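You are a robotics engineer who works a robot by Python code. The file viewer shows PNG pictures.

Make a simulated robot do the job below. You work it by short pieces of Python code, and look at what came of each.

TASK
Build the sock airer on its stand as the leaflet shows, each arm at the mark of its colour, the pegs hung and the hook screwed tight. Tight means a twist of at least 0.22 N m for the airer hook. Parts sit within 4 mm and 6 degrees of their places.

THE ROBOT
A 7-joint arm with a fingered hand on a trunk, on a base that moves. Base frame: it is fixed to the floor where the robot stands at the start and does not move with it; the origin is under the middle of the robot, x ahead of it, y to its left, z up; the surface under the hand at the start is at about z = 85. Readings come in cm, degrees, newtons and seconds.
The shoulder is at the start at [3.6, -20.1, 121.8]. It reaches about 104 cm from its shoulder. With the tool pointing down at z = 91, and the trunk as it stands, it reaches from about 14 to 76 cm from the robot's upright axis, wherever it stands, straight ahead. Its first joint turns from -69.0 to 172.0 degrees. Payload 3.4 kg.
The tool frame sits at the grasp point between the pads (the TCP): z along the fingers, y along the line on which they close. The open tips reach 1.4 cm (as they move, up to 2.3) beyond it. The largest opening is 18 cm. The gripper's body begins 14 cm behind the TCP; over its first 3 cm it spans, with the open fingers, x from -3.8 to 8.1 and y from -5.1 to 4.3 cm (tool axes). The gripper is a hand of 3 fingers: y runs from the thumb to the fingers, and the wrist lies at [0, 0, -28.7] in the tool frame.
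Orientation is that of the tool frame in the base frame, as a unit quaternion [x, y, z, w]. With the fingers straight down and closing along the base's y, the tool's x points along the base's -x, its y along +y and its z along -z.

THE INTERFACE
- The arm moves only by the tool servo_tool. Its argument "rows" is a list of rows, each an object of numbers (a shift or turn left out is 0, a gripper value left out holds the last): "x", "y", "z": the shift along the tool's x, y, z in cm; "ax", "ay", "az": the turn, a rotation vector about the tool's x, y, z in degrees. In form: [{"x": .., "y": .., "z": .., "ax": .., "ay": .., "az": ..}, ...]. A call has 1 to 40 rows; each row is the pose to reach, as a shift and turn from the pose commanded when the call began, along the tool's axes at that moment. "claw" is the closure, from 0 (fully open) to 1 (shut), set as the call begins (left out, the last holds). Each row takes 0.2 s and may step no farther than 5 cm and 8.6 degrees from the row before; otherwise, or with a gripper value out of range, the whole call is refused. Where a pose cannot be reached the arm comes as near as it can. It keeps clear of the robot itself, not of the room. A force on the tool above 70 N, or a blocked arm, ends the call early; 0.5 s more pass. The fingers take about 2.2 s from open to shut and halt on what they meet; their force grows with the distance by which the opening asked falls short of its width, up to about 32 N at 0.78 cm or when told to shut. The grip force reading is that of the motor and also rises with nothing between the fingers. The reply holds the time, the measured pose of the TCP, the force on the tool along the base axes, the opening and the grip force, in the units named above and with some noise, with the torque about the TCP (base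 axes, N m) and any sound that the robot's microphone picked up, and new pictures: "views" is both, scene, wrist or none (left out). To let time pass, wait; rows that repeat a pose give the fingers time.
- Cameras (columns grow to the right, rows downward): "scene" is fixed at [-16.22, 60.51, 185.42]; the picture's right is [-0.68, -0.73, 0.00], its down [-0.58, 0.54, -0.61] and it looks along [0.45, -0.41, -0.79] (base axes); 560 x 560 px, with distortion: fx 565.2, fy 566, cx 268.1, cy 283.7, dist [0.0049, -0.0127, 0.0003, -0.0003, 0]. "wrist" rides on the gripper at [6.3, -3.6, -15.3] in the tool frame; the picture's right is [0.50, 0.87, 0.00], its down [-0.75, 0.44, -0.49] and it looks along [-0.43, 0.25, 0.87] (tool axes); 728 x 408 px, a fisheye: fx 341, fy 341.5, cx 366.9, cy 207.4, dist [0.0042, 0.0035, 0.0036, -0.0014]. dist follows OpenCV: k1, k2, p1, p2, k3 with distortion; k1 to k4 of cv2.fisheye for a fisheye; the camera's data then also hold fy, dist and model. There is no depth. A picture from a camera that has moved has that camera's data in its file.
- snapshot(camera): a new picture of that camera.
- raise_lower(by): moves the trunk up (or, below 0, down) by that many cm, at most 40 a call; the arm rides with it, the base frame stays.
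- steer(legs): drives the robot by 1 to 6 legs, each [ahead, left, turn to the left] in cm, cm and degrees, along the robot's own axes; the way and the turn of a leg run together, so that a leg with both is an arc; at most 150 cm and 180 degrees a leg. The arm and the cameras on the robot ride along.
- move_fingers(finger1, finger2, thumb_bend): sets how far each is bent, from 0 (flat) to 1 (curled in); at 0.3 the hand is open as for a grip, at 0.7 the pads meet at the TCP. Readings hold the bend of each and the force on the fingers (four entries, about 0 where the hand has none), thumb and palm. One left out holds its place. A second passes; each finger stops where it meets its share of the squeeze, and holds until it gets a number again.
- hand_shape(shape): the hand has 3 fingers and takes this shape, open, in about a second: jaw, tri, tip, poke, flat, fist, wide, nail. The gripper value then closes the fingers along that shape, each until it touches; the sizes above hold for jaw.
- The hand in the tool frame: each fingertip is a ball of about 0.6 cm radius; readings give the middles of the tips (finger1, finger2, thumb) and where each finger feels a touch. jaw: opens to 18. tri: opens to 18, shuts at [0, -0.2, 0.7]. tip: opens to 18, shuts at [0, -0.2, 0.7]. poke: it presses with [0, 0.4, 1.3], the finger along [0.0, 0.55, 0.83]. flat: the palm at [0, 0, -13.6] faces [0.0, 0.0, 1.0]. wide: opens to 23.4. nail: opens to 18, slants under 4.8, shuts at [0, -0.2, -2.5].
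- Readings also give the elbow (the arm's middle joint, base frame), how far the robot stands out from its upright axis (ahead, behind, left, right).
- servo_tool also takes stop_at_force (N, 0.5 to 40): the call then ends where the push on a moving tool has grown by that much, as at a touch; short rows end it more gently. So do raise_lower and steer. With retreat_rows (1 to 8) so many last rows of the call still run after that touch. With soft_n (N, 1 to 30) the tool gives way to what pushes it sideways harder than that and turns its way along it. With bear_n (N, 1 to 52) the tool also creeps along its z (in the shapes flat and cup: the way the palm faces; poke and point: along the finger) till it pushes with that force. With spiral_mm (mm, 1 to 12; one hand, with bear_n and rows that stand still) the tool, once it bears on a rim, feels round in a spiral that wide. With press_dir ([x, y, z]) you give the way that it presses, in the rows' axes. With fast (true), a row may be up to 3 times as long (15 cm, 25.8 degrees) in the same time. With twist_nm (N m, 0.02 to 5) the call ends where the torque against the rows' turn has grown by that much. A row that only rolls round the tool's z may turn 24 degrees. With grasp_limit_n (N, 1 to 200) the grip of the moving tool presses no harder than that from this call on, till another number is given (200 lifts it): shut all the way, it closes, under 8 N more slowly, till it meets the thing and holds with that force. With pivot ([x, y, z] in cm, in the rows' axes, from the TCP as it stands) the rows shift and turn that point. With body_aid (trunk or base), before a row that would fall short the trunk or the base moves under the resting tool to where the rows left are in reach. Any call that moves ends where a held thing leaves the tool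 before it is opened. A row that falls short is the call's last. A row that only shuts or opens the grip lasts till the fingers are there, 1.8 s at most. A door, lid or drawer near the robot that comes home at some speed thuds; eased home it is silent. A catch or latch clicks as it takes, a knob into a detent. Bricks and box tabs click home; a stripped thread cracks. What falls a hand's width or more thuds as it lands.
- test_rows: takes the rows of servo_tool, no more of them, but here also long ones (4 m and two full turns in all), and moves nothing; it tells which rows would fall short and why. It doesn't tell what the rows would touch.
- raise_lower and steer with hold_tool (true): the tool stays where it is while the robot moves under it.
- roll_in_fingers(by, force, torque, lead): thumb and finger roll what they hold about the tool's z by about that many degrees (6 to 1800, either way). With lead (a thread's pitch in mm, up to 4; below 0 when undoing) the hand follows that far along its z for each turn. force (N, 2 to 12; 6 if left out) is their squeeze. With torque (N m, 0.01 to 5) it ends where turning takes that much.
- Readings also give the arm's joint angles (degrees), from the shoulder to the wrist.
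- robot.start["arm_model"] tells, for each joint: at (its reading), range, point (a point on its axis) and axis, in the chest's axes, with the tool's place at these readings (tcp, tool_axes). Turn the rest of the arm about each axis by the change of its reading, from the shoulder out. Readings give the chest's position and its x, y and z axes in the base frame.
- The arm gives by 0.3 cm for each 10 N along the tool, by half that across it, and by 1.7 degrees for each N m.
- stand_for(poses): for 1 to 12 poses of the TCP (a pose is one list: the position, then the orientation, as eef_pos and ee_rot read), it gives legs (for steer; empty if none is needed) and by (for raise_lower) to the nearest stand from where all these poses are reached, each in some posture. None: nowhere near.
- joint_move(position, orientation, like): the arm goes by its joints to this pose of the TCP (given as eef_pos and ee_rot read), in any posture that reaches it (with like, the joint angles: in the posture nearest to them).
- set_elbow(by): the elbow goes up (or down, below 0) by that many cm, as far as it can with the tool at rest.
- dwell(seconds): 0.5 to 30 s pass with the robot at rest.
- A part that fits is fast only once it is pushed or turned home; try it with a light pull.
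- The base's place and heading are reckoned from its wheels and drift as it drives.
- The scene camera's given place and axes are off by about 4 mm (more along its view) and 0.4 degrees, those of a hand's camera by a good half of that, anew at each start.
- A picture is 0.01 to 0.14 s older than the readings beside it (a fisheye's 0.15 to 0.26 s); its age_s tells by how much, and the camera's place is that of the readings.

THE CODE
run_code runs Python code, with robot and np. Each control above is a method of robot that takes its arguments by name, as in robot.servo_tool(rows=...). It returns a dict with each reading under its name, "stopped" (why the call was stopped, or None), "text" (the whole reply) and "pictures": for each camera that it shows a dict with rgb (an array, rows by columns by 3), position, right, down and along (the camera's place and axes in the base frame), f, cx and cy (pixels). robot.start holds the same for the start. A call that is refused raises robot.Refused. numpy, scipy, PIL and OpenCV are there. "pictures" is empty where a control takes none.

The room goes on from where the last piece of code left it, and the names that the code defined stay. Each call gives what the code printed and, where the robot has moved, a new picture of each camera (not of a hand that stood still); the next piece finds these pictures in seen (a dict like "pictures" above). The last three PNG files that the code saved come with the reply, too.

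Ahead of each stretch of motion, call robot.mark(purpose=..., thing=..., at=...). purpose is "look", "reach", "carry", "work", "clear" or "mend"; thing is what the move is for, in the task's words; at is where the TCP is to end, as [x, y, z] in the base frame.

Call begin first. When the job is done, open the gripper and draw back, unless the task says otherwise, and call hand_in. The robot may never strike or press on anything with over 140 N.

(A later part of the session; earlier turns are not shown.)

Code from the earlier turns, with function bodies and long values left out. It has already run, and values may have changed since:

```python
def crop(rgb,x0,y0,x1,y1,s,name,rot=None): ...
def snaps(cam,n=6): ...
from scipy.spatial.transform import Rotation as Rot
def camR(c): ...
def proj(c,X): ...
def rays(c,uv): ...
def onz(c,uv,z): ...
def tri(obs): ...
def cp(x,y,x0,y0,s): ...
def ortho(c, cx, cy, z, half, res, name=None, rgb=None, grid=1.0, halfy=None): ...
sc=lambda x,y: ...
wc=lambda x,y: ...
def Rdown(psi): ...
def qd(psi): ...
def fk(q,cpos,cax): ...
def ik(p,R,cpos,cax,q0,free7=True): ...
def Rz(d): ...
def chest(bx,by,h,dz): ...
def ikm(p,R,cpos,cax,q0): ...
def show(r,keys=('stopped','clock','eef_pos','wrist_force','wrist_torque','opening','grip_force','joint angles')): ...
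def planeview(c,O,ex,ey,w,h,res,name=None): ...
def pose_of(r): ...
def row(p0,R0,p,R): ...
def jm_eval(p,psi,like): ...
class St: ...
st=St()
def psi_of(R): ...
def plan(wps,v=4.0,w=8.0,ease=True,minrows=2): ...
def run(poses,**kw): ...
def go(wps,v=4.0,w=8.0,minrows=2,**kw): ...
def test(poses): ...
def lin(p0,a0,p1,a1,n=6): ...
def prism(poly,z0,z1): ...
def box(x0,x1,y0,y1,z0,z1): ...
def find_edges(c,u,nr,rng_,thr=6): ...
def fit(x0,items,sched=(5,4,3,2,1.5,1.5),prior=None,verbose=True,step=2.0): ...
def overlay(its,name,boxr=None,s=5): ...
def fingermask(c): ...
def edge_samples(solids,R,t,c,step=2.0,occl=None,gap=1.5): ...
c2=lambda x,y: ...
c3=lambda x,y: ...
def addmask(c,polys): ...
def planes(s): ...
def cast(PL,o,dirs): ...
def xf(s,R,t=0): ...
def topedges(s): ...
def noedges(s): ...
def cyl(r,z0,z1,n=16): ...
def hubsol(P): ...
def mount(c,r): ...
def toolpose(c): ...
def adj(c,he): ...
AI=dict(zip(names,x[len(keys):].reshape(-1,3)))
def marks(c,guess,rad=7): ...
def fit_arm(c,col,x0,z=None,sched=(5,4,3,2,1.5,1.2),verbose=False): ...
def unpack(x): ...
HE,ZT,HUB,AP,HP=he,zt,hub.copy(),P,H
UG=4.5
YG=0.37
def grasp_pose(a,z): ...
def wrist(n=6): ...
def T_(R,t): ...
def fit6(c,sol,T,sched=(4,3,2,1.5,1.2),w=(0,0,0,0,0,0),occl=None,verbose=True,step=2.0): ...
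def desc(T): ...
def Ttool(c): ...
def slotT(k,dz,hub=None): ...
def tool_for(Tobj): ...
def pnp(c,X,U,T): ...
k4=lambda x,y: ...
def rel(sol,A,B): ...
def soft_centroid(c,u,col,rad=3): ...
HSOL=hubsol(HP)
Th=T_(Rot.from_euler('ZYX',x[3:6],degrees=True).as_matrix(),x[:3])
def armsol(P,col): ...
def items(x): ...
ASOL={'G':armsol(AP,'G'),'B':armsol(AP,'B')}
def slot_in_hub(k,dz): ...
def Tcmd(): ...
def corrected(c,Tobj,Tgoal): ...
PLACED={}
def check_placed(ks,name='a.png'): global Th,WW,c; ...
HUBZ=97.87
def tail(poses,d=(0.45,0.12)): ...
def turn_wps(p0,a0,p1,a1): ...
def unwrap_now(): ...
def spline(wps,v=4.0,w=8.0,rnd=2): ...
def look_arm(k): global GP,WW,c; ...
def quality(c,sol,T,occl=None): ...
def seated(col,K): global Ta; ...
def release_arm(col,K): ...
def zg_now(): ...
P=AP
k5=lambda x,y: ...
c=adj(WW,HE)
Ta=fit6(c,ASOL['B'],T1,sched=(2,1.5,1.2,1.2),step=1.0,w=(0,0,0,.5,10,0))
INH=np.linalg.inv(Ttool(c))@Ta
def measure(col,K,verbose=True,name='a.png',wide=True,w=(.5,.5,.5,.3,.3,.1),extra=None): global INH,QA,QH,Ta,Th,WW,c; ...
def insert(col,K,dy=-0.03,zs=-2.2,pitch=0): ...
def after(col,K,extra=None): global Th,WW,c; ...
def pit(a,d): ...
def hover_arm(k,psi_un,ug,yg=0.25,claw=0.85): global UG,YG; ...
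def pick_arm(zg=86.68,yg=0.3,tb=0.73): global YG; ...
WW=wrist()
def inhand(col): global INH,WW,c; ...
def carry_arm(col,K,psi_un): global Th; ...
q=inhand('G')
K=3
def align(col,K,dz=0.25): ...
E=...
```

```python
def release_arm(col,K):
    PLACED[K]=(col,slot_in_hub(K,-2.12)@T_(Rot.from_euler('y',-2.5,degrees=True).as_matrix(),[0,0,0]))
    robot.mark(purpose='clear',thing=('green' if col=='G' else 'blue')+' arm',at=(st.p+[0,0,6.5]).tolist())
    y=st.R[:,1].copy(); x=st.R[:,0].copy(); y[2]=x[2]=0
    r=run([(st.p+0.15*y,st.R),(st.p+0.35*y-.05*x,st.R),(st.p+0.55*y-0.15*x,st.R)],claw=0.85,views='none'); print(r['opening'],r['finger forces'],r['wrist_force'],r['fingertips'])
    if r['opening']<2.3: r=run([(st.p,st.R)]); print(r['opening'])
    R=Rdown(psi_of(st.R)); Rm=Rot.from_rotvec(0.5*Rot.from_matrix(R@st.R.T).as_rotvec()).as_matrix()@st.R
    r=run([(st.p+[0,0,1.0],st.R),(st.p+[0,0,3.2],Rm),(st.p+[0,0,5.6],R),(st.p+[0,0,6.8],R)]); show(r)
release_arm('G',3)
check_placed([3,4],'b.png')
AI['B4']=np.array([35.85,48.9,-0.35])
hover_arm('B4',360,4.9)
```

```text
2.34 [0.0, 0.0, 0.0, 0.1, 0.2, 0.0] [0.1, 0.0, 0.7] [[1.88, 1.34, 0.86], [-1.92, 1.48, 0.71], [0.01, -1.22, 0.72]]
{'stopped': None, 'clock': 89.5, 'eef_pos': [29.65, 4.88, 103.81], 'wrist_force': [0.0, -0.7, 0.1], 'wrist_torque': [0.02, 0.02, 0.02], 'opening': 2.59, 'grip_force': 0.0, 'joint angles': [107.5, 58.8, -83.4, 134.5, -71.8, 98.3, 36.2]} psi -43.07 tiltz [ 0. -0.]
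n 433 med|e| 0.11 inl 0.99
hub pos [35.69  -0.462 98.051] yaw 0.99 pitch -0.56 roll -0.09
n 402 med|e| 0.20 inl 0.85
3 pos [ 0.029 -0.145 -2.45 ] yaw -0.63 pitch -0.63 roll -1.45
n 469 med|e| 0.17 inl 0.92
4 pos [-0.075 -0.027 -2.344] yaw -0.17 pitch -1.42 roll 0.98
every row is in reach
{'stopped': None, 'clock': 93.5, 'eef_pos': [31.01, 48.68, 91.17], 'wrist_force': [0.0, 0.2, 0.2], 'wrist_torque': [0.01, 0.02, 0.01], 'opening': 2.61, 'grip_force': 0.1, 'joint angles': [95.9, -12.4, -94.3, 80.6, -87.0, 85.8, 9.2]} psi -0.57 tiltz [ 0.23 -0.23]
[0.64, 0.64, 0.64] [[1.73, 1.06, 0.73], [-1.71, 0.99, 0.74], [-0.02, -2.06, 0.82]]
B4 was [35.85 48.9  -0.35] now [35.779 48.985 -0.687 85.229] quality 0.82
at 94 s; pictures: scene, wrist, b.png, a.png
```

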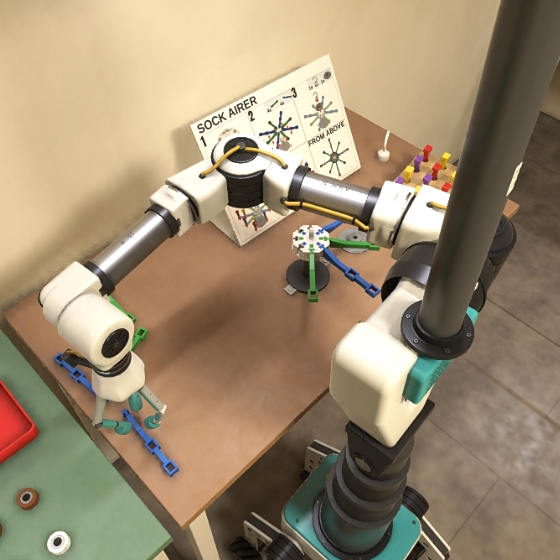

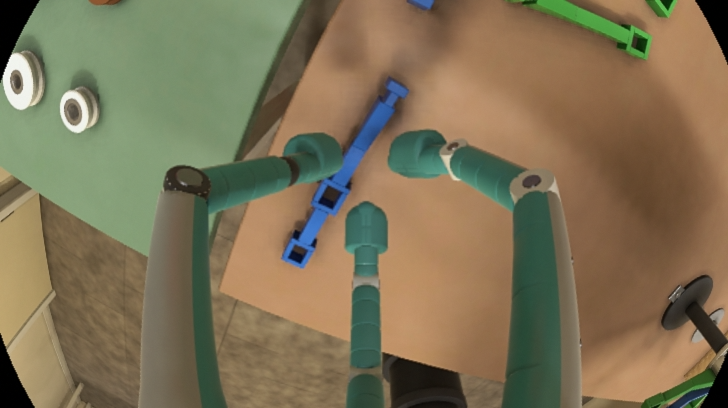

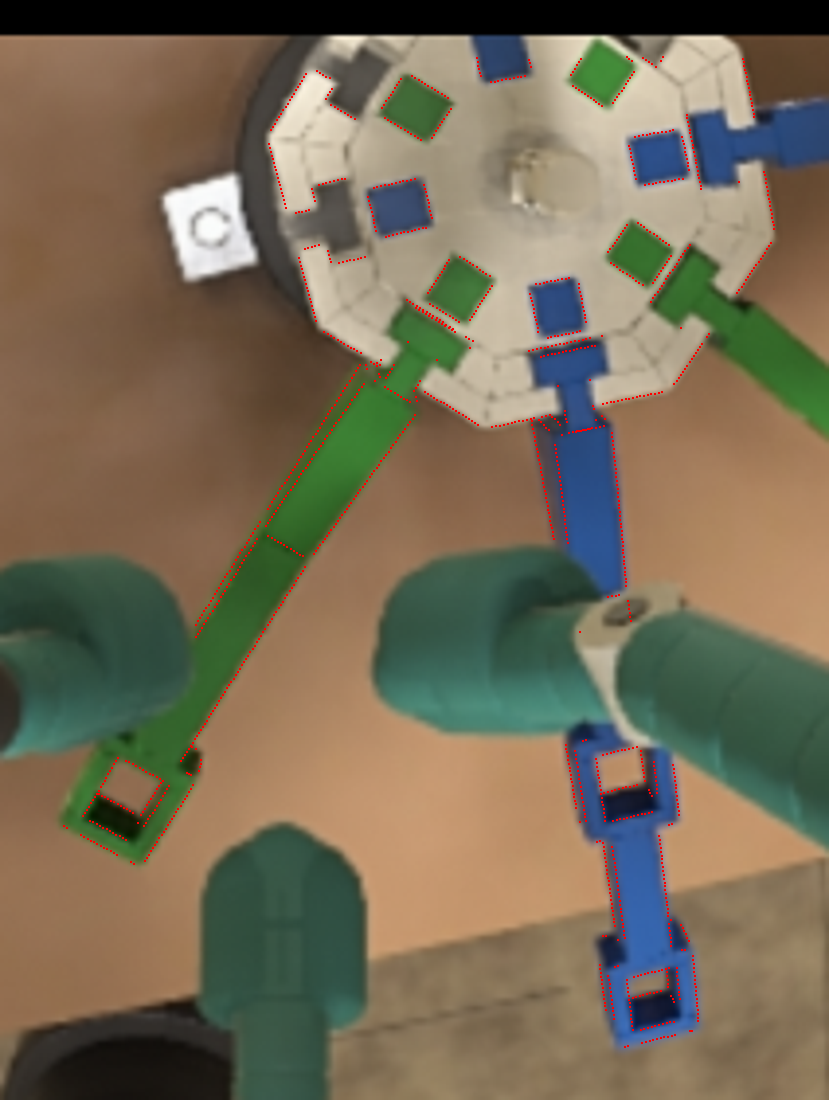

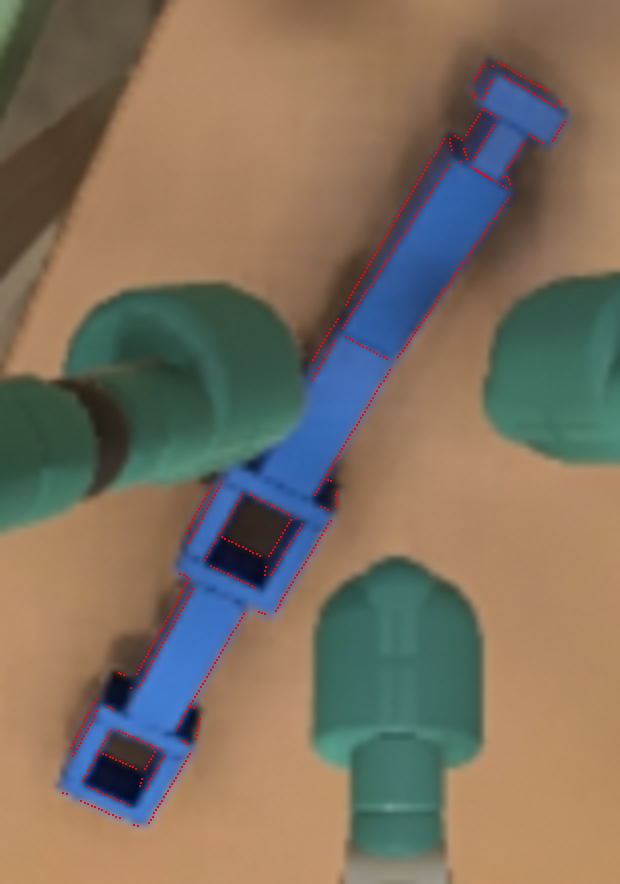

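```python
UG=4.7
if pick_arm(zg_now(),yg=0.3):
    q=inhand('B'); K=2
    if q>0.75 and carry_arm('B',K,271): E=measure('B',K)
```

```text
{'stopped': None, 'clock': 96.0, 'eef_pos': [31.22, 48.64, 86.64], 'wrist_force': [-0.4, 0.0, 0.6], 'wrist_torque': [0.01, -0.02, 0.0], 'opening': 2.61, 'grip_force': 0.1, 'joint angles': [92.5, -12.7, -97.6, 79.8, -89.8, 82.7, 9.0]} psi -0.57 tiltz [ 0.23 -0.23]
[0.0, 0.0, 0.1, 0.0, 0.1, 0.0]
{'opening': 1.06, 'bend': [0.63, 0.63, 0.69], 'fingertips': [[1.74, 1.24, 0.78], [-1.71, 1.33, 0.79], [0.05, -0.71, 0.75]], 'touch': [[1.7, 0.73, 0.71], [-1.74, 0.83, 0.67], [0.02, -0.15, 0.64]], 'finger forces': [2.3, 2.2, 0.0, 0.1, 4.5, 0.0], 'wrist_force': [1.1, 0.0, -0.5], 'grip_force': 4.6}
in hand pos [4.535 0.402 1.428] yaw 0.41 pitch -0.08 roll -176.83 q 0.92
every row is in reach
{'stopped': None, 'clock': 101.8, 'eef_pos': [36.25, 6.63, 99.81], 'wrist_force': [0.4, 0.1, -0.1], 'wrist_torque': [-0.03, 0.01, 0.0], 'opening': 1.06, 'grip_force': 4.2, 'joint angles': [104.1, 54.9, -91.0, 122.7, -77.8, 94.2, 72.5]} psi -88.55 tiltz [-3.08  0.12]
[[1.74, 1.24, 0.78], [-1.64, 1.28, 0.7], [-0.02, -0.63, 0.66]] [2.1, 2.2, 0.1, 0.0, 4.3, 0.0]
n 813 med|e| 0.15 inl 0.92
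n 534 med|e| 0.09 inl 0.98
in hand pos [4.471 0.456 1.58 ] yaw 0.60 pitch 0.00 roll -176.84 q 0.88
hub pos [35.766 -0.272 97.837] yaw 1.01 pitch -0.09 roll -0.43 q 0.96
arm in slot frame pos [0.349 0.241 0.431] yaw -0.04 pitch 0.48 roll 0.06
at 102 s; pictures: scene, wrist, a.png
```

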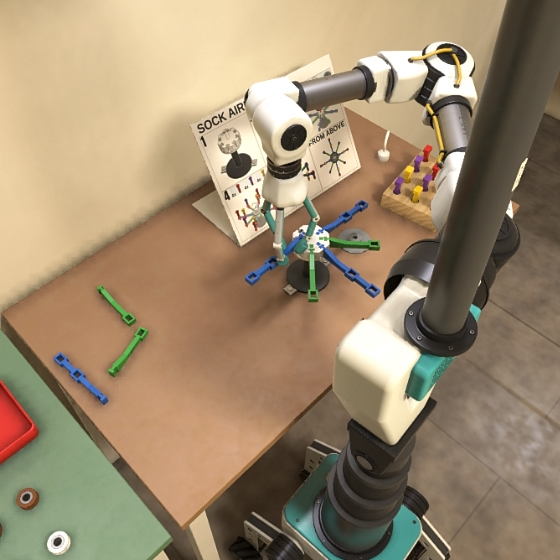

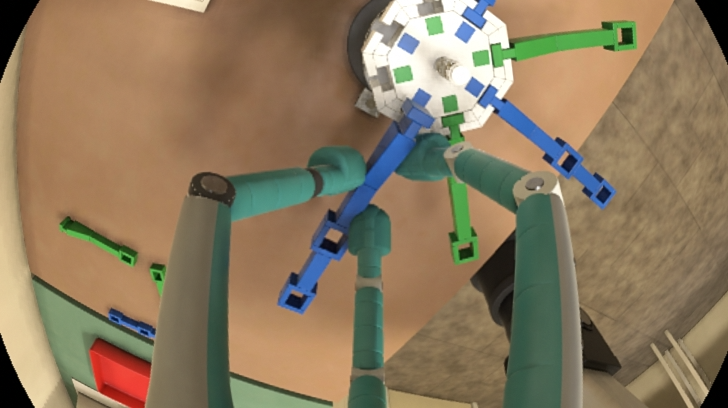

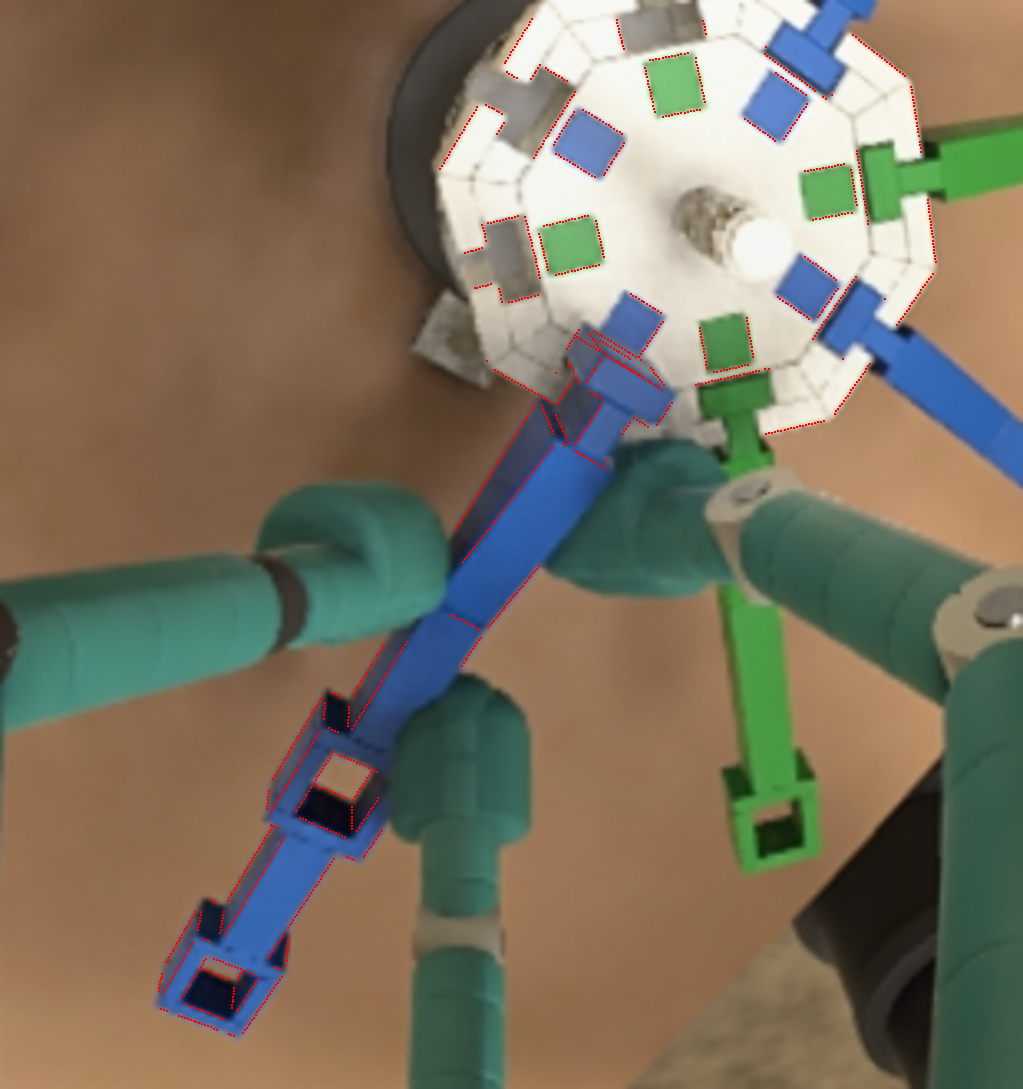

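```python
E=align('B',K)
if abs(E[0,3])<0.2 and abs(E[1,3])<0.2 and QA>0.7:
    insert('B',K,dy=0,zs=-2.22); E=after('B',K)
```

```text
{'stopped': None, 'clock': 103.0, 'eef_pos': [35.97, 7.13, 99.66], 'wrist_force': [0.0, 0.3, -0.4], 'wrist_torque': [0.01, -0.01, 0.0], 'opening': 1.06, 'grip_force': 4.1, 'joint angles': [106.2, 54.5, -92.9, 123.2, -76.9, 93.2, 73.2]} psi -88.55 tiltz [-3.08  0.12]
n 821 med|e| 0.17 inl 0.92
n 340 med|e| 0.31 inl 0.73
in hand pos [4.507 0.44  1.493] yaw 0.56 pitch 0.23 roll -177.03 q 0.89
hub pos [35.884 -0.323 97.987] yaw 3.01 pitch -1.02 roll -6.66 q 0.46
arm in slot frame pos [0.128 0.03  0.515] yaw -2.05 pitch 6.50 roll -1.28
STOPPED stopped in row 7: the force on the tool changed by as much as was asked; the commanded pose now lies on the row's line, as far along as the tool got
{'stopped': "stopped in row 7: the force on the tool changed by as much as was asked; the commanded pose now lies on the row's line, as far along as the tool got", 'clock': 105.1, 'eef_pos': [35.97, 6.85, 97.06], 'wrist_force': [1.0, 0.1, 0.0], 'wrist_torque': [0.04, -0.01, -0.04], 'opening': 1.1, 'grip_force': 4.9, 'joint angles': [105.1, 48.7, -95.5, 123.4, -81.4, 95.7, 76.7]} psi -86.55 tiltz [-1.66 -6.76]
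[[1.66, 1.31, 0.81], [-1.8, 1.16, 0.69], [0.02, -0.65, 0.65]] [2.2, 2.0, 0.1, 0.0, 5.1, 0.1]
n 303 med|e| 0.38 inl 0.69
seated? pos [ 0.182 -0.106 -1.262] yaw -1.38 pitch -4.10 roll -6.11 q 0.24
at 105 s; pictures: scene, wrist, a.png
```

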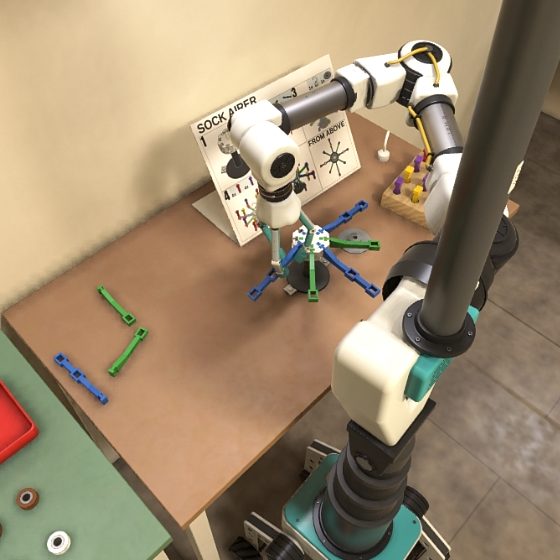

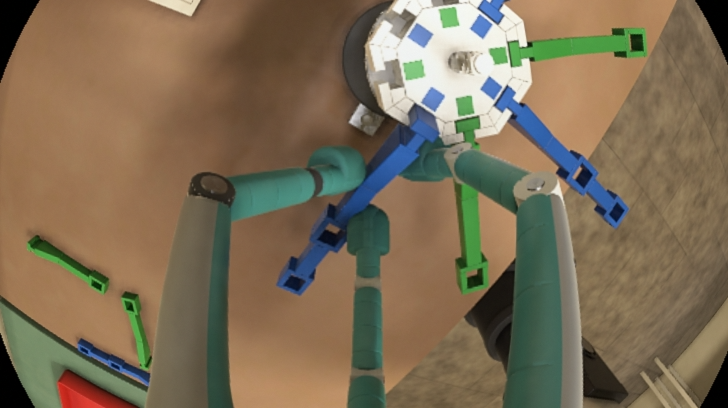

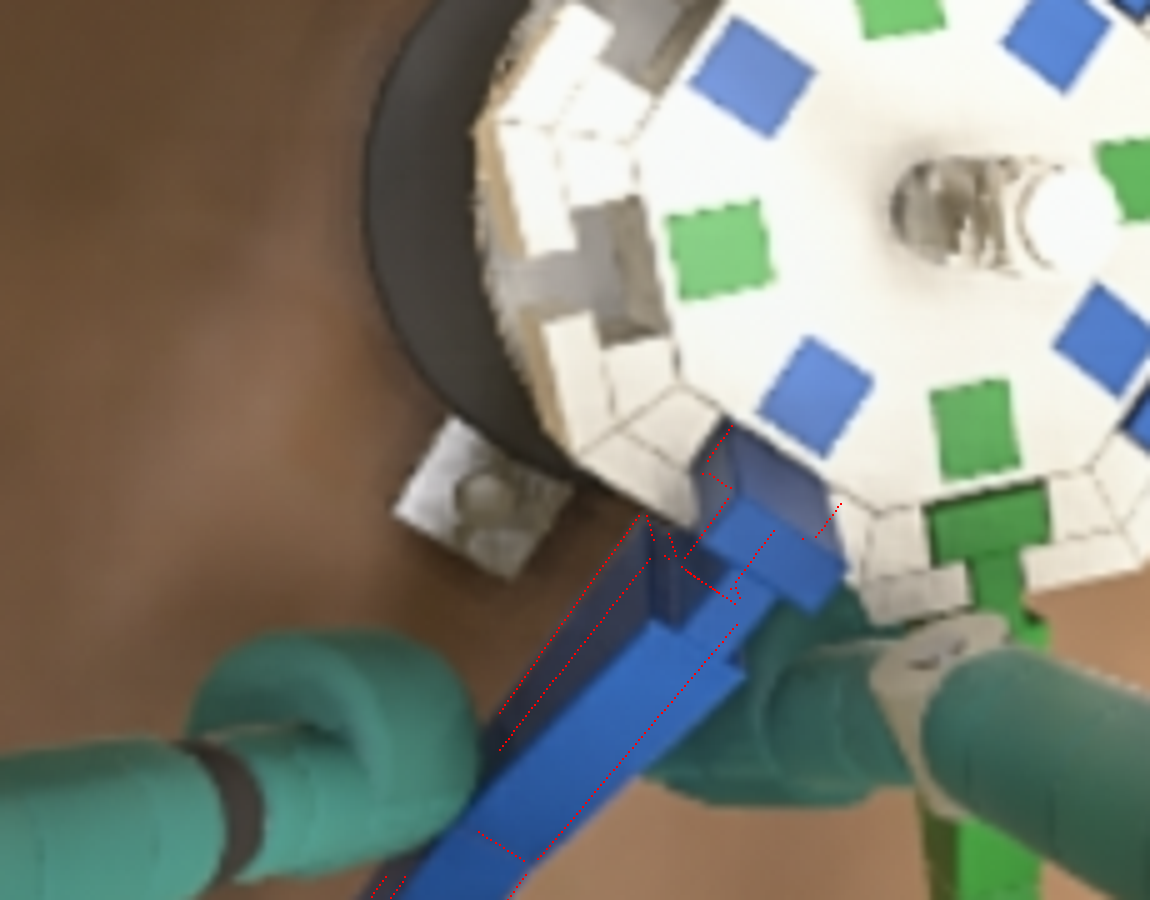

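```python
def hub_fit(c,occ,T0=None,verbose=True):
    """robust hub fit: several starts round the known place, tilt held near level"""
    best=None
    for d in ((0,0),(.25,0),(-.25,0),(0,.25),(0,-.25),(.25,.25),(-.25,.25),(.25,-.25),(-.25,-.25)):
        T=T_(Rz(1.0),np.array([35.8+d[0],-0.45+d[1],HUBZ])) if T0 is None else T_(T0[:3,:3],T0[:3,3]+[d[0],d[1],0])
        T=fit6(c,HSOL,T,occl=occ,w=(0,0,1,30,30,10),sched=(5,4,3,2),verbose=False,step=2.0)
        T=fit6(c,HSOL,T,occl=occ,w=(0,0,0,3,3,0),sched=(1.5,1.2),verbose=False,step=1.5)
        q=quality(c,HSOL,T,occ)
        if best is None or q>best[0]: best=(q,T)
        if q>0.85: break
    if verbose: print('hub',desc(best[1]),'q %.2f'%best[0])
    return best[1],best[0]
def placed_occ(): return [s for k,(cl,Tk) in PLACED.items() for s in rel(ASOL[cl],Tk,np.eye(4))]
addmask(WW,[[(405,104),(440,115),(475,140),(470,185),(380,185)]]); c=adj(WW,HE)
Th,QH=hub_fit(c,placed_occ())
WW['mask']=fingermask(WW); c=adj(WW,HE)
k6=lambda x,y:cp(x,y,270,20,5)
X=[(0,P['b'],P['H']),(0,-P['b'],P['H']),(-P['a'],-P['b'],P['H']),(-P['a'],P['b'],P['H']),(-P['c'],P['hw'],P['H']),(-P['c'],-P['hw'],P['H']),(-P['c'],P['hw'],0),(-P['e2'],0,P['he']),(-P['e1'],0,P['he'])]
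U=[k6(738,492),k6(846,562),k6(814,612),k6(702,542),k6(656,620),k6(744,676),k6(645,512),(294,281),(329,235)]
Ta=pnp(c,X,U,Ttool(c)@INH); print(desc(Ta))
Ta=fit6(c,ASOL['B'],Ta,sched=(2,1.5,1.2,1.2),step=1.0); print(desc(Ta)); INH=np.linalg.inv(Ttool(c))@Ta; print('in hand',desc(INH)); print('slot',desc(np.linalg.inv(Th@slot_in_hub(K,0))@Ta))
overlay([(ASOL['B'],Ta[:3,:3],Ta[:3,3],c),(HSOL,Th[:3,:3],Th[:3,3],c,placed_occ())],'a.png',(260,0,540,310),3.5)
SS,_=snaps('scene',8); crop(SS['rgb'],235,205,345,310,10,'c.png'); print(st.r['text'])
```

```text
hub pos [35.721 -0.283 97.842] yaw 1.08 pitch -0.13 roll -0.26 q 1.00
pnp rms 0.6089940410197109
pos [35.767  2.293 97.508] yaw -89.25 pitch -17.32 roll 2.03
n 755 med|e| 0.20 inl 0.89
pos [35.675  2.327 97.322] yaw -89.19 pitch -16.65 roll 1.76
in hand pos [4.651 0.626 0.363] yaw 3.06 pitch 9.85 roll -176.45
slot pos [ 0.113  0.002 -0.508] yaw -0.22 pitch -16.39 roll 1.62
clock: 105.1
eef_pos: [35.97, 6.85, 97.06]
ee_rot: [0.726, -0.685, 0.03, 0.053]
wrist_force: [1.0, 0.1, 0.0]
wrist_torque: [0.04, -0.01, -0.04]
opening: 1.1
grip_force: 4.9
shape: fingers
bend: [0.63, 0.64, 0.69]
finger forces: [2.2, 2.0, 0.1, 0.0, 5.1, 0.1]
fingertips: [[1.66, 1.31, 0.81], [-1.8, 1.16, 0.69], [0.02, -0.65, 0.65]]
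touch: [[1.73, 0.85, 0.66], [-1.7, 0.68, 0.69], [0.02, -0.22, 0.68]]
joint angles: [105.1, 48.7, -95.5, 123.4, -81.4, 95.7, 76.7]
elbow: [33.56, -24.89, 126.28]
joints allow a turn about the tool's z of: [100.0, -250.0]
trunk travel left (down, up): [-31.6, 22.6]
robot x, y, heading: [-2.39, 19.0, 6.0]
stands out: [48.7, 27.5, 26.2, 54.5]
chest position: [0.12, 18.34, 120.98]
chest axes: [[0.9929, 0.1017, -0.0618], [-0.1016, 0.9948, 0.0041], [0.0619, 0.0022, 0.9981]]
stopped in row 7: the force on the tool changed by as much as was asked; the commanded pose now lies on the row's line, as far along as the tool got
at 105 s; pictures: a.png, c.png
```

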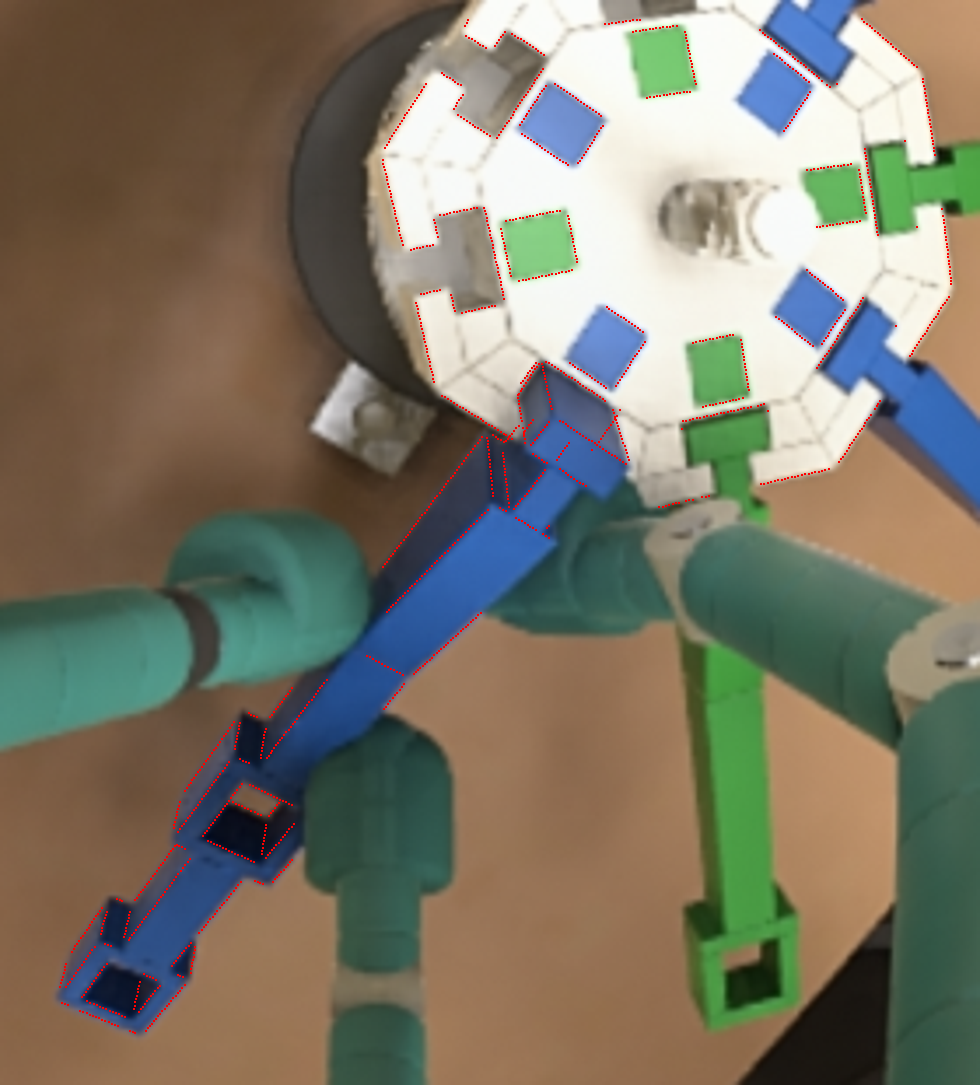

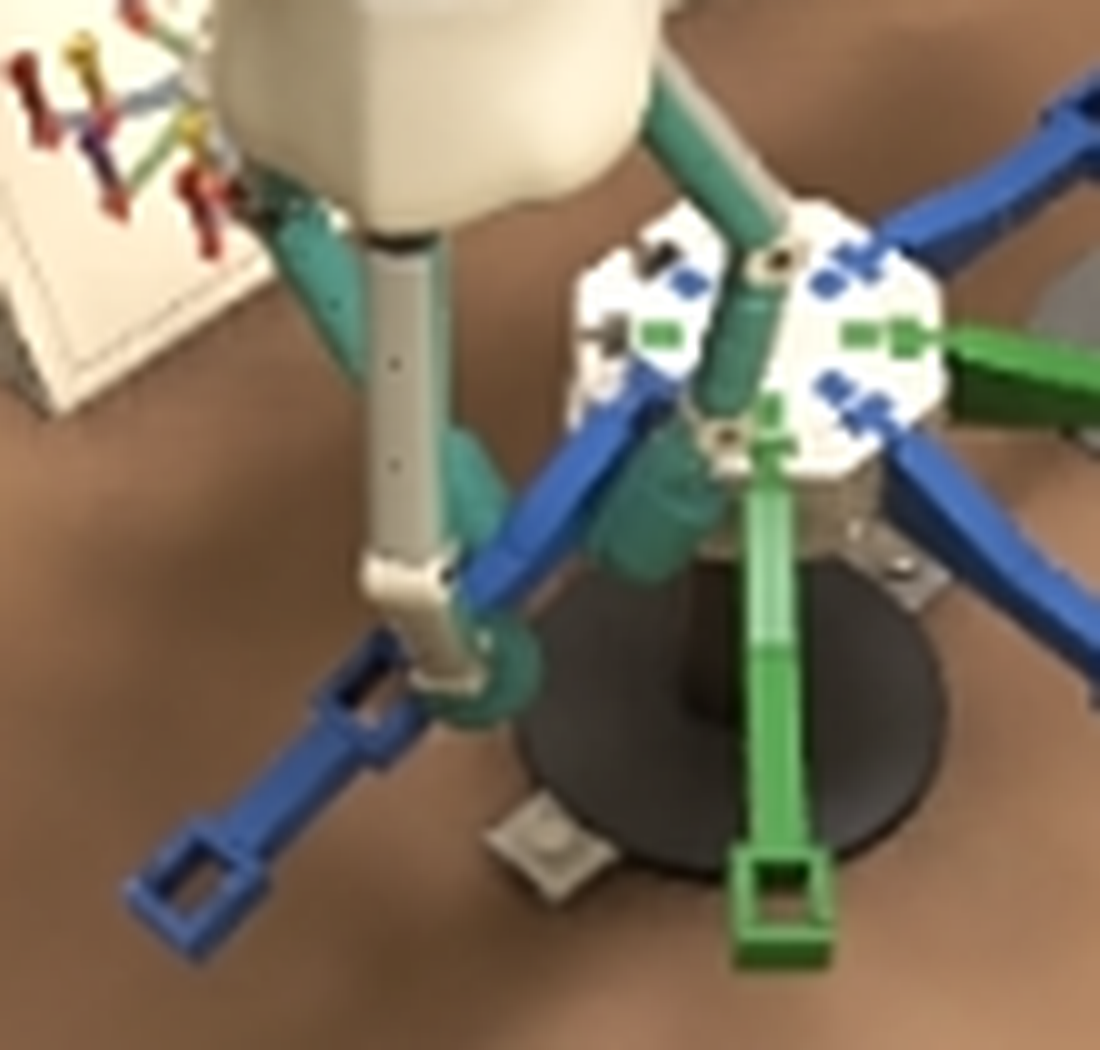

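```python
def measure(col,K,verbose=True,name='a.png',wide=True,w=(.5,.5,.5,.3,.3,.1),extra=None):
    global Ta,Th,INH,c,WW,QA,QH
    WW=wrist()
    if extra: addmask(WW,extra)
    c=adj(WW,HE); sol=ASOL[col]; T1=Ttool(c)@INH
    Ta=fit6(c,sol,T1,sched=(5,4,3,2,1.5,1.2,1.2) if wide else (2,1.5,1.2,1.2),step=1.0,verbose=False,w=w,occl=rel(HSOL,Th,T1))
    occ=rel(sol,Ta,Th)+placed_occ()
    Th,QH=hub_fit(c,occ,T_(Rz(1.0),Th[:3,3]))
    INH=np.linalg.inv(Ttool(c))@Ta; E=np.linalg.inv(Th@slot_in_hub(K,0))@Ta
    QA=quality(c,sol,Ta,rel(HSOL,Th,Ta))
    print('in hand',desc(INH),'q %.2f'%QA); print('arm in slot frame',desc(E))
    overlay([(sol,Ta[:3,:3],Ta[:3,3],c,rel(HSOL,Th,Ta)),(HSOL,Th[:3,:3],Th[:3,3],c,occ)],name,(230,0,540,330),3.3)
    return E
def okfit(E,tol=0.2):
    e=Rot.from_matrix(E[:3,:3]).as_euler('ZYX',degrees=True)
    return QA>0.75 and QH>0.85 and abs(E[0,3])<tol and abs(E[1,3])<tol and np.abs(e).max()<2.5
def ypr(y,p,r,t): return T_(Rot.from_euler('ZYX',[y,p,r],degrees=True).as_matrix(),t)
ps=[corrected(c,Ta,Th@slot_in_hub(K,0)@ypr(0,-16.4*(1-t),1.6*(1-t),[0.11*(1-t),0,-0.5+0.1*t])) for t in (0.15,0.4,0.65,0.85,0.97,1,1)]
robot.mark(purpose='mend',thing='blue arm',at=ps[-1][0].tolist())
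print(test(ps)); r=run(ps,stop_at_force=6); show(r); print(r['fingertips'],r['finger forces'])
E=measure('B',K)
```

```text
every row is in reach
{'stopped': None, 'clock': 106.7, 'eef_pos': [35.87, 6.89, 98.53], 'wrist_force': [-0.4, 0.1, -0.4], 'wrist_torque': [-0.03, -0.01, 0.03], 'opening': 1.09, 'grip_force': 4.2, 'joint angles': [101.5, 62.7, -90.4, 125.0, -76.6, 86.2, 64.4]} psi -86.33 tiltz [-3.39  9.26]
[[1.66, 1.31, 0.81], [-1.8, 1.16, 0.69], [0.02, -0.65, 0.65]] [2.2, 2.3, 0.1, 0.0, 4.5, 0.1]
hub pos [35.73  -0.32  97.795] yaw 1.04 pitch -0.15 roll -0.12 q 0.99
in hand pos [4.586 0.594 0.384] yaw 2.06 pitch 11.17 roll -177.30 q 0.89
arm in slot frame pos [-0.055 -0.044 -0.41 ] yaw 1.12 pitch -1.49 roll -0.50
at 107 s; pictures: scene, wrist, a.png
```

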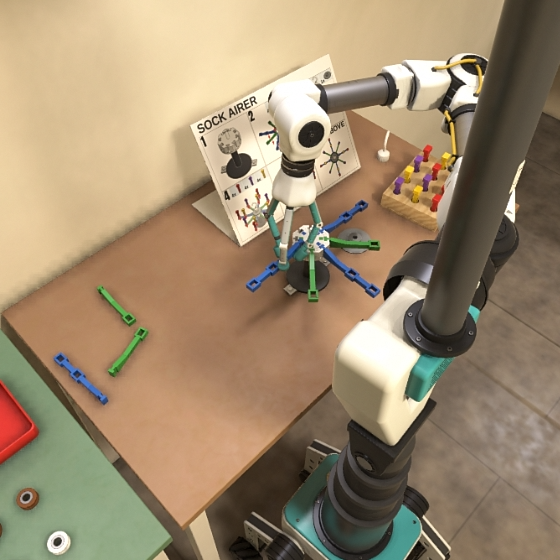

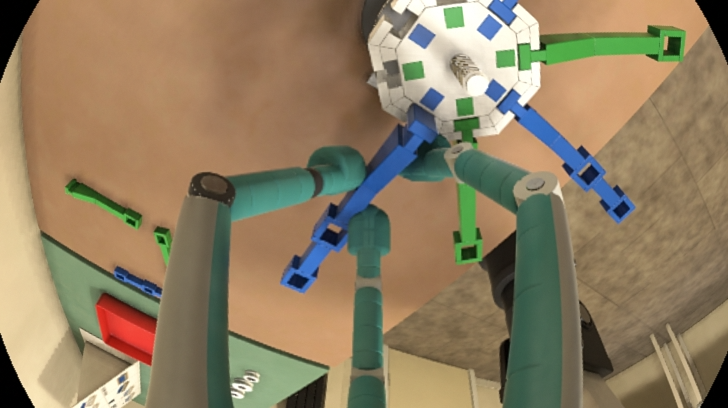

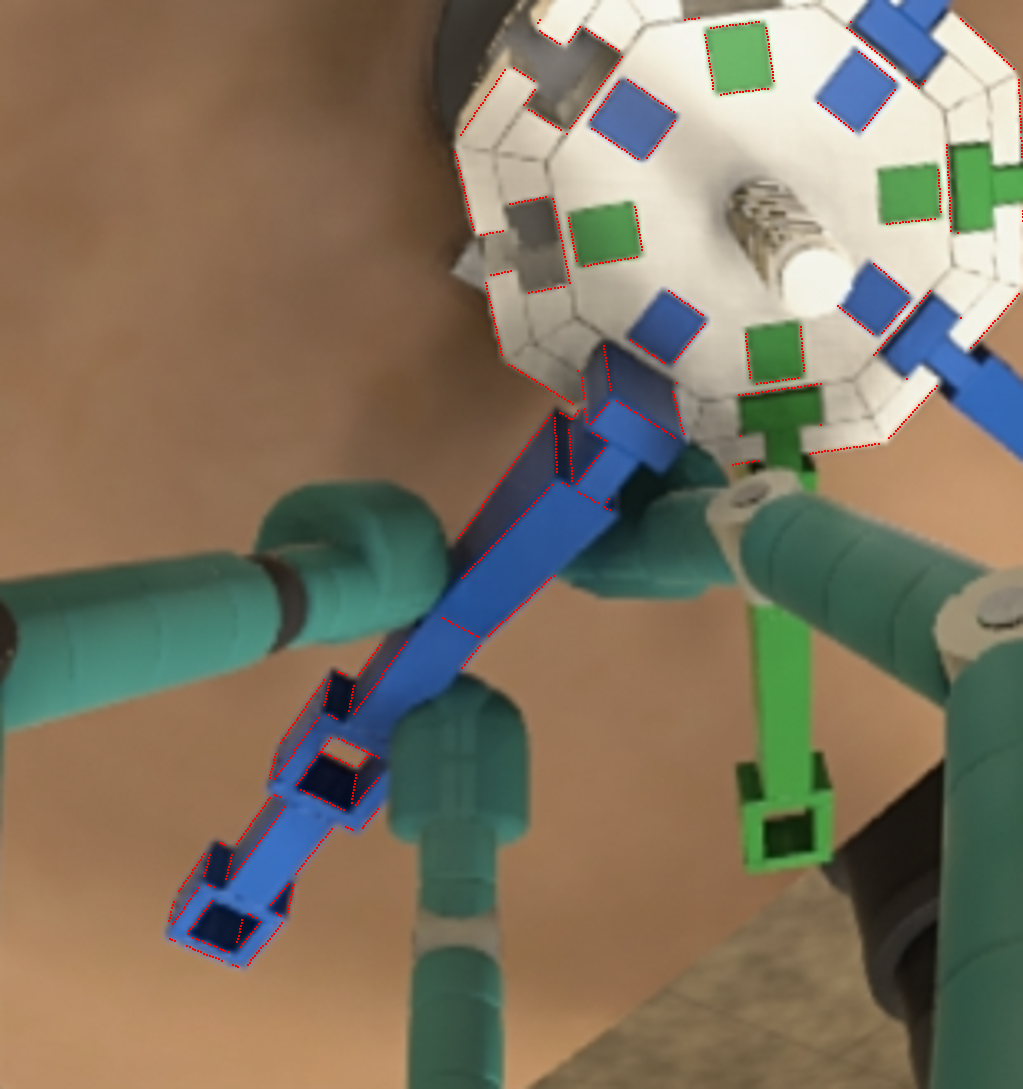

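```python
ps=[corrected(c,Ta,Th@slot_in_hub(K,z)@ypr(0.3,0.5,0,[0,0,0])) for z in (-0.45,-0.7,-0.95,-1.2,-1.4,-1.5,-1.5)]
r=run(ps,stop_at_force=3); show(r); print(r['fingertips'],r['finger forces'],r['touch'])
E=measure('B',K)
```

```text
{'stopped': None, 'clock': 108.3, 'eef_pos': [35.95, 6.87, 97.79], 'wrist_force': [0.3, 0.3, 2.0], 'wrist_torque': [-0.05, 0.03, -0.02], 'opening': 1.06, 'grip_force': 5.0, 'joint angles': [100.0, 64.7, -90.3, 125.6, -77.3, 83.9, 63.9]} psi -87.55 tiltz [-2.84 11.22]
[[1.69, 1.27, 0.71], [-1.8, 1.16, 0.69], [0.02, -0.65, 0.65]] [3.8, 2.2, 0.0, 0.0, 4.7, 0.0] [[2.41, 1.18, 0.2], [-1.75, 0.59, 0.63], [-0.06, -0.22, 0.75]]
hub pos [35.733 -0.301 97.944] yaw 1.04 pitch -0.16 roll -0.38 q 0.97
in hand pos [4.585 0.584 0.327] yaw 2.01 pitch 11.50 roll -177.47 q 0.91
arm in slot frame pos [-0.075 -0.023 -1.283] yaw 0.04 pitch 0.43 roll -0.35
at 108 s; pictures: scene, wrist, a.png
```

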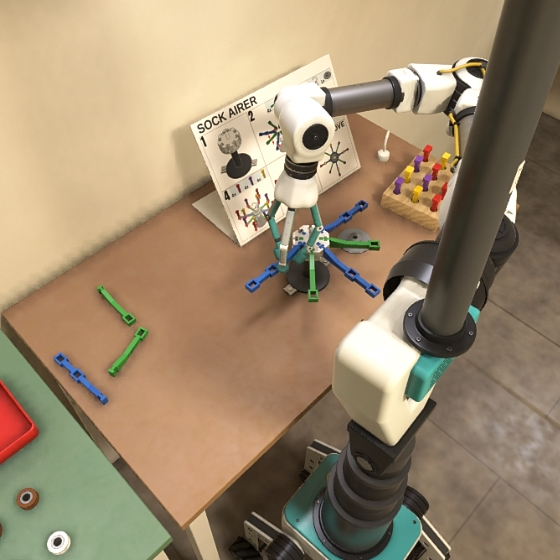

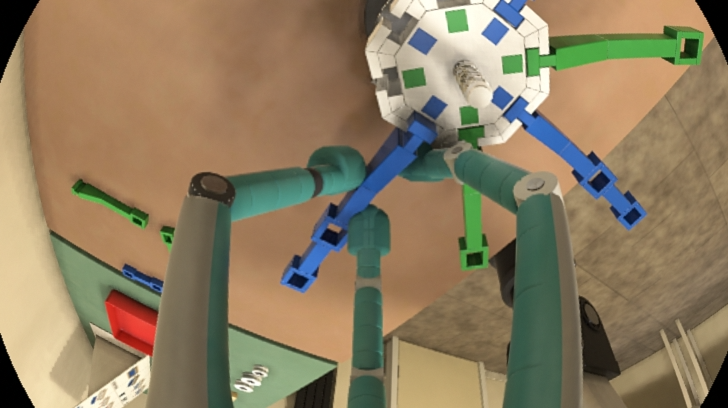

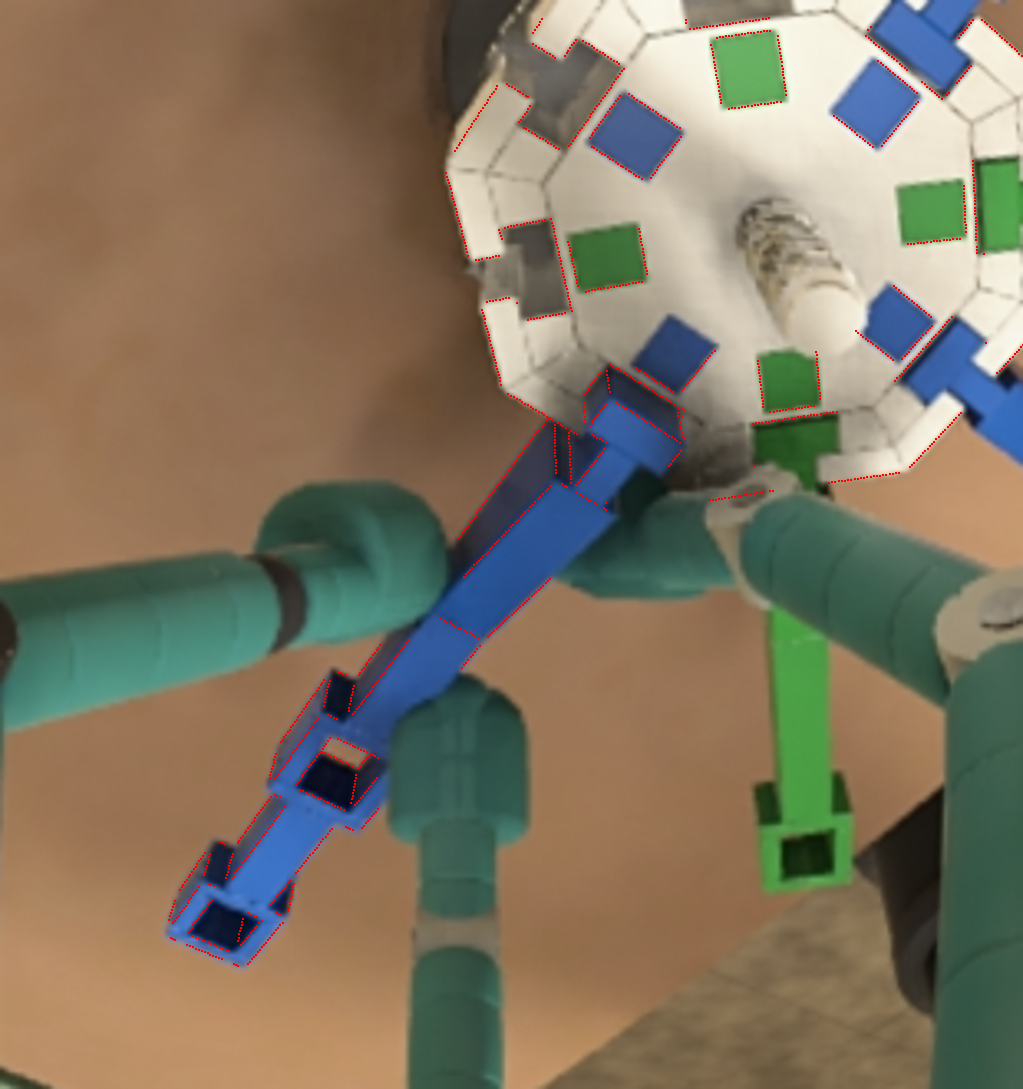

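```python
robot.mark(purpose='mend',thing='blue arm',at=(st.p+[0,0.5,-0.6]).tolist())
Sx=(Th@slot_in_hub(K,0))[:3,:3]; y=-Sx[:,1]; x=Sx[:,0]
r=run([(st.p+0.12*y+[0,0,.08],st.R),(st.p+0.35*y-.1*x+[0,0,.08],st.R),(st.p+0.55*y-0.3*x+[0,0,.08],st.R),(st.p+0.62*y-0.4*x+[0,0,.05],st.R)],claw=0.85); show(r); print(r['fingertips'],r['finger forces'])
WW=wrist(); c=adj(WW,HE); Th,QH=hub_fit(c,placed_occ()+rel(ASOL['B'],slot_in_hub(K,-1.3),np.eye(4)),Th)
def find_in_slot(col,K,starts):
    best=None
    for z,pt in starts:
        T1=Th@slot_in_hub(K,z)@ypr(0,pt,0,[0,0,0]); oc=rel(HSOL,Th,T1)
        T=fit6(c,ASOL[col],T1,occl=oc,sched=(4,3,2,1.5,1.2),step=1.0,w=(10,10,1,.5,.3,.1),verbose=False); q=quality(c,ASOL[col],T,oc)
        print(z,pt,desc(np.linalg.inv(Th@slot_in_hub(K,0))@T),'q %.2f'%q)
        if best is None or q>best[0]: best=(q,T)
    return best[1]
Ta=find_in_slot('B',K,[(-1.3,-5),(-1.7,-3.5),(-2.1,-2.5)])
overlay([(ASOL['B'],Ta[:3,:3],Ta[:3,3],c,rel(HSOL,Th,Ta))],'a.png',(230,0,540,330),3.3)
```

```text
{'stopped': None, 'clock': 109.7, 'eef_pos': [35.38, 7.17, 97.81], 'wrist_force': [0.4, -0.9, -1.0], 'wrist_torque': [0.0, -0.04, 0.0], 'opening': 2.18, 'grip_force': 0.0, 'joint angles': [100.0, 64.5, -90.2, 126.6, -77.5, 83.6, 65.1]} psi -87.56 tiltz [-2.92 11.29]
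[[1.6, 1.26, 0.77], [-1.8, 1.16, 0.69], [-0.05, -1.25, 0.68]] [0.1, 0.0, 0.0, 0.1, 0.4, 0.1]
hub pos [35.618 -0.335 97.836] yaw 1.08 pitch -0.10 roll -0.42 q 0.97
-1.3 -5 pos [-0.006 -0.154 -1.329] yaw -0.05 pitch -3.80 roll -3.32 q 0.32
-1.7 -3.5 pos [-0.001 -0.151 -1.321] yaw -0.05 pitch -3.81 roll -3.26 q 0.31
-2.1 -2.5 pos [ 0.606  0.164 -0.983] yaw 1.34 pitch -5.28 roll -9.40 q 0.22
at 110 s; pictures: scene, wrist, a.png
```

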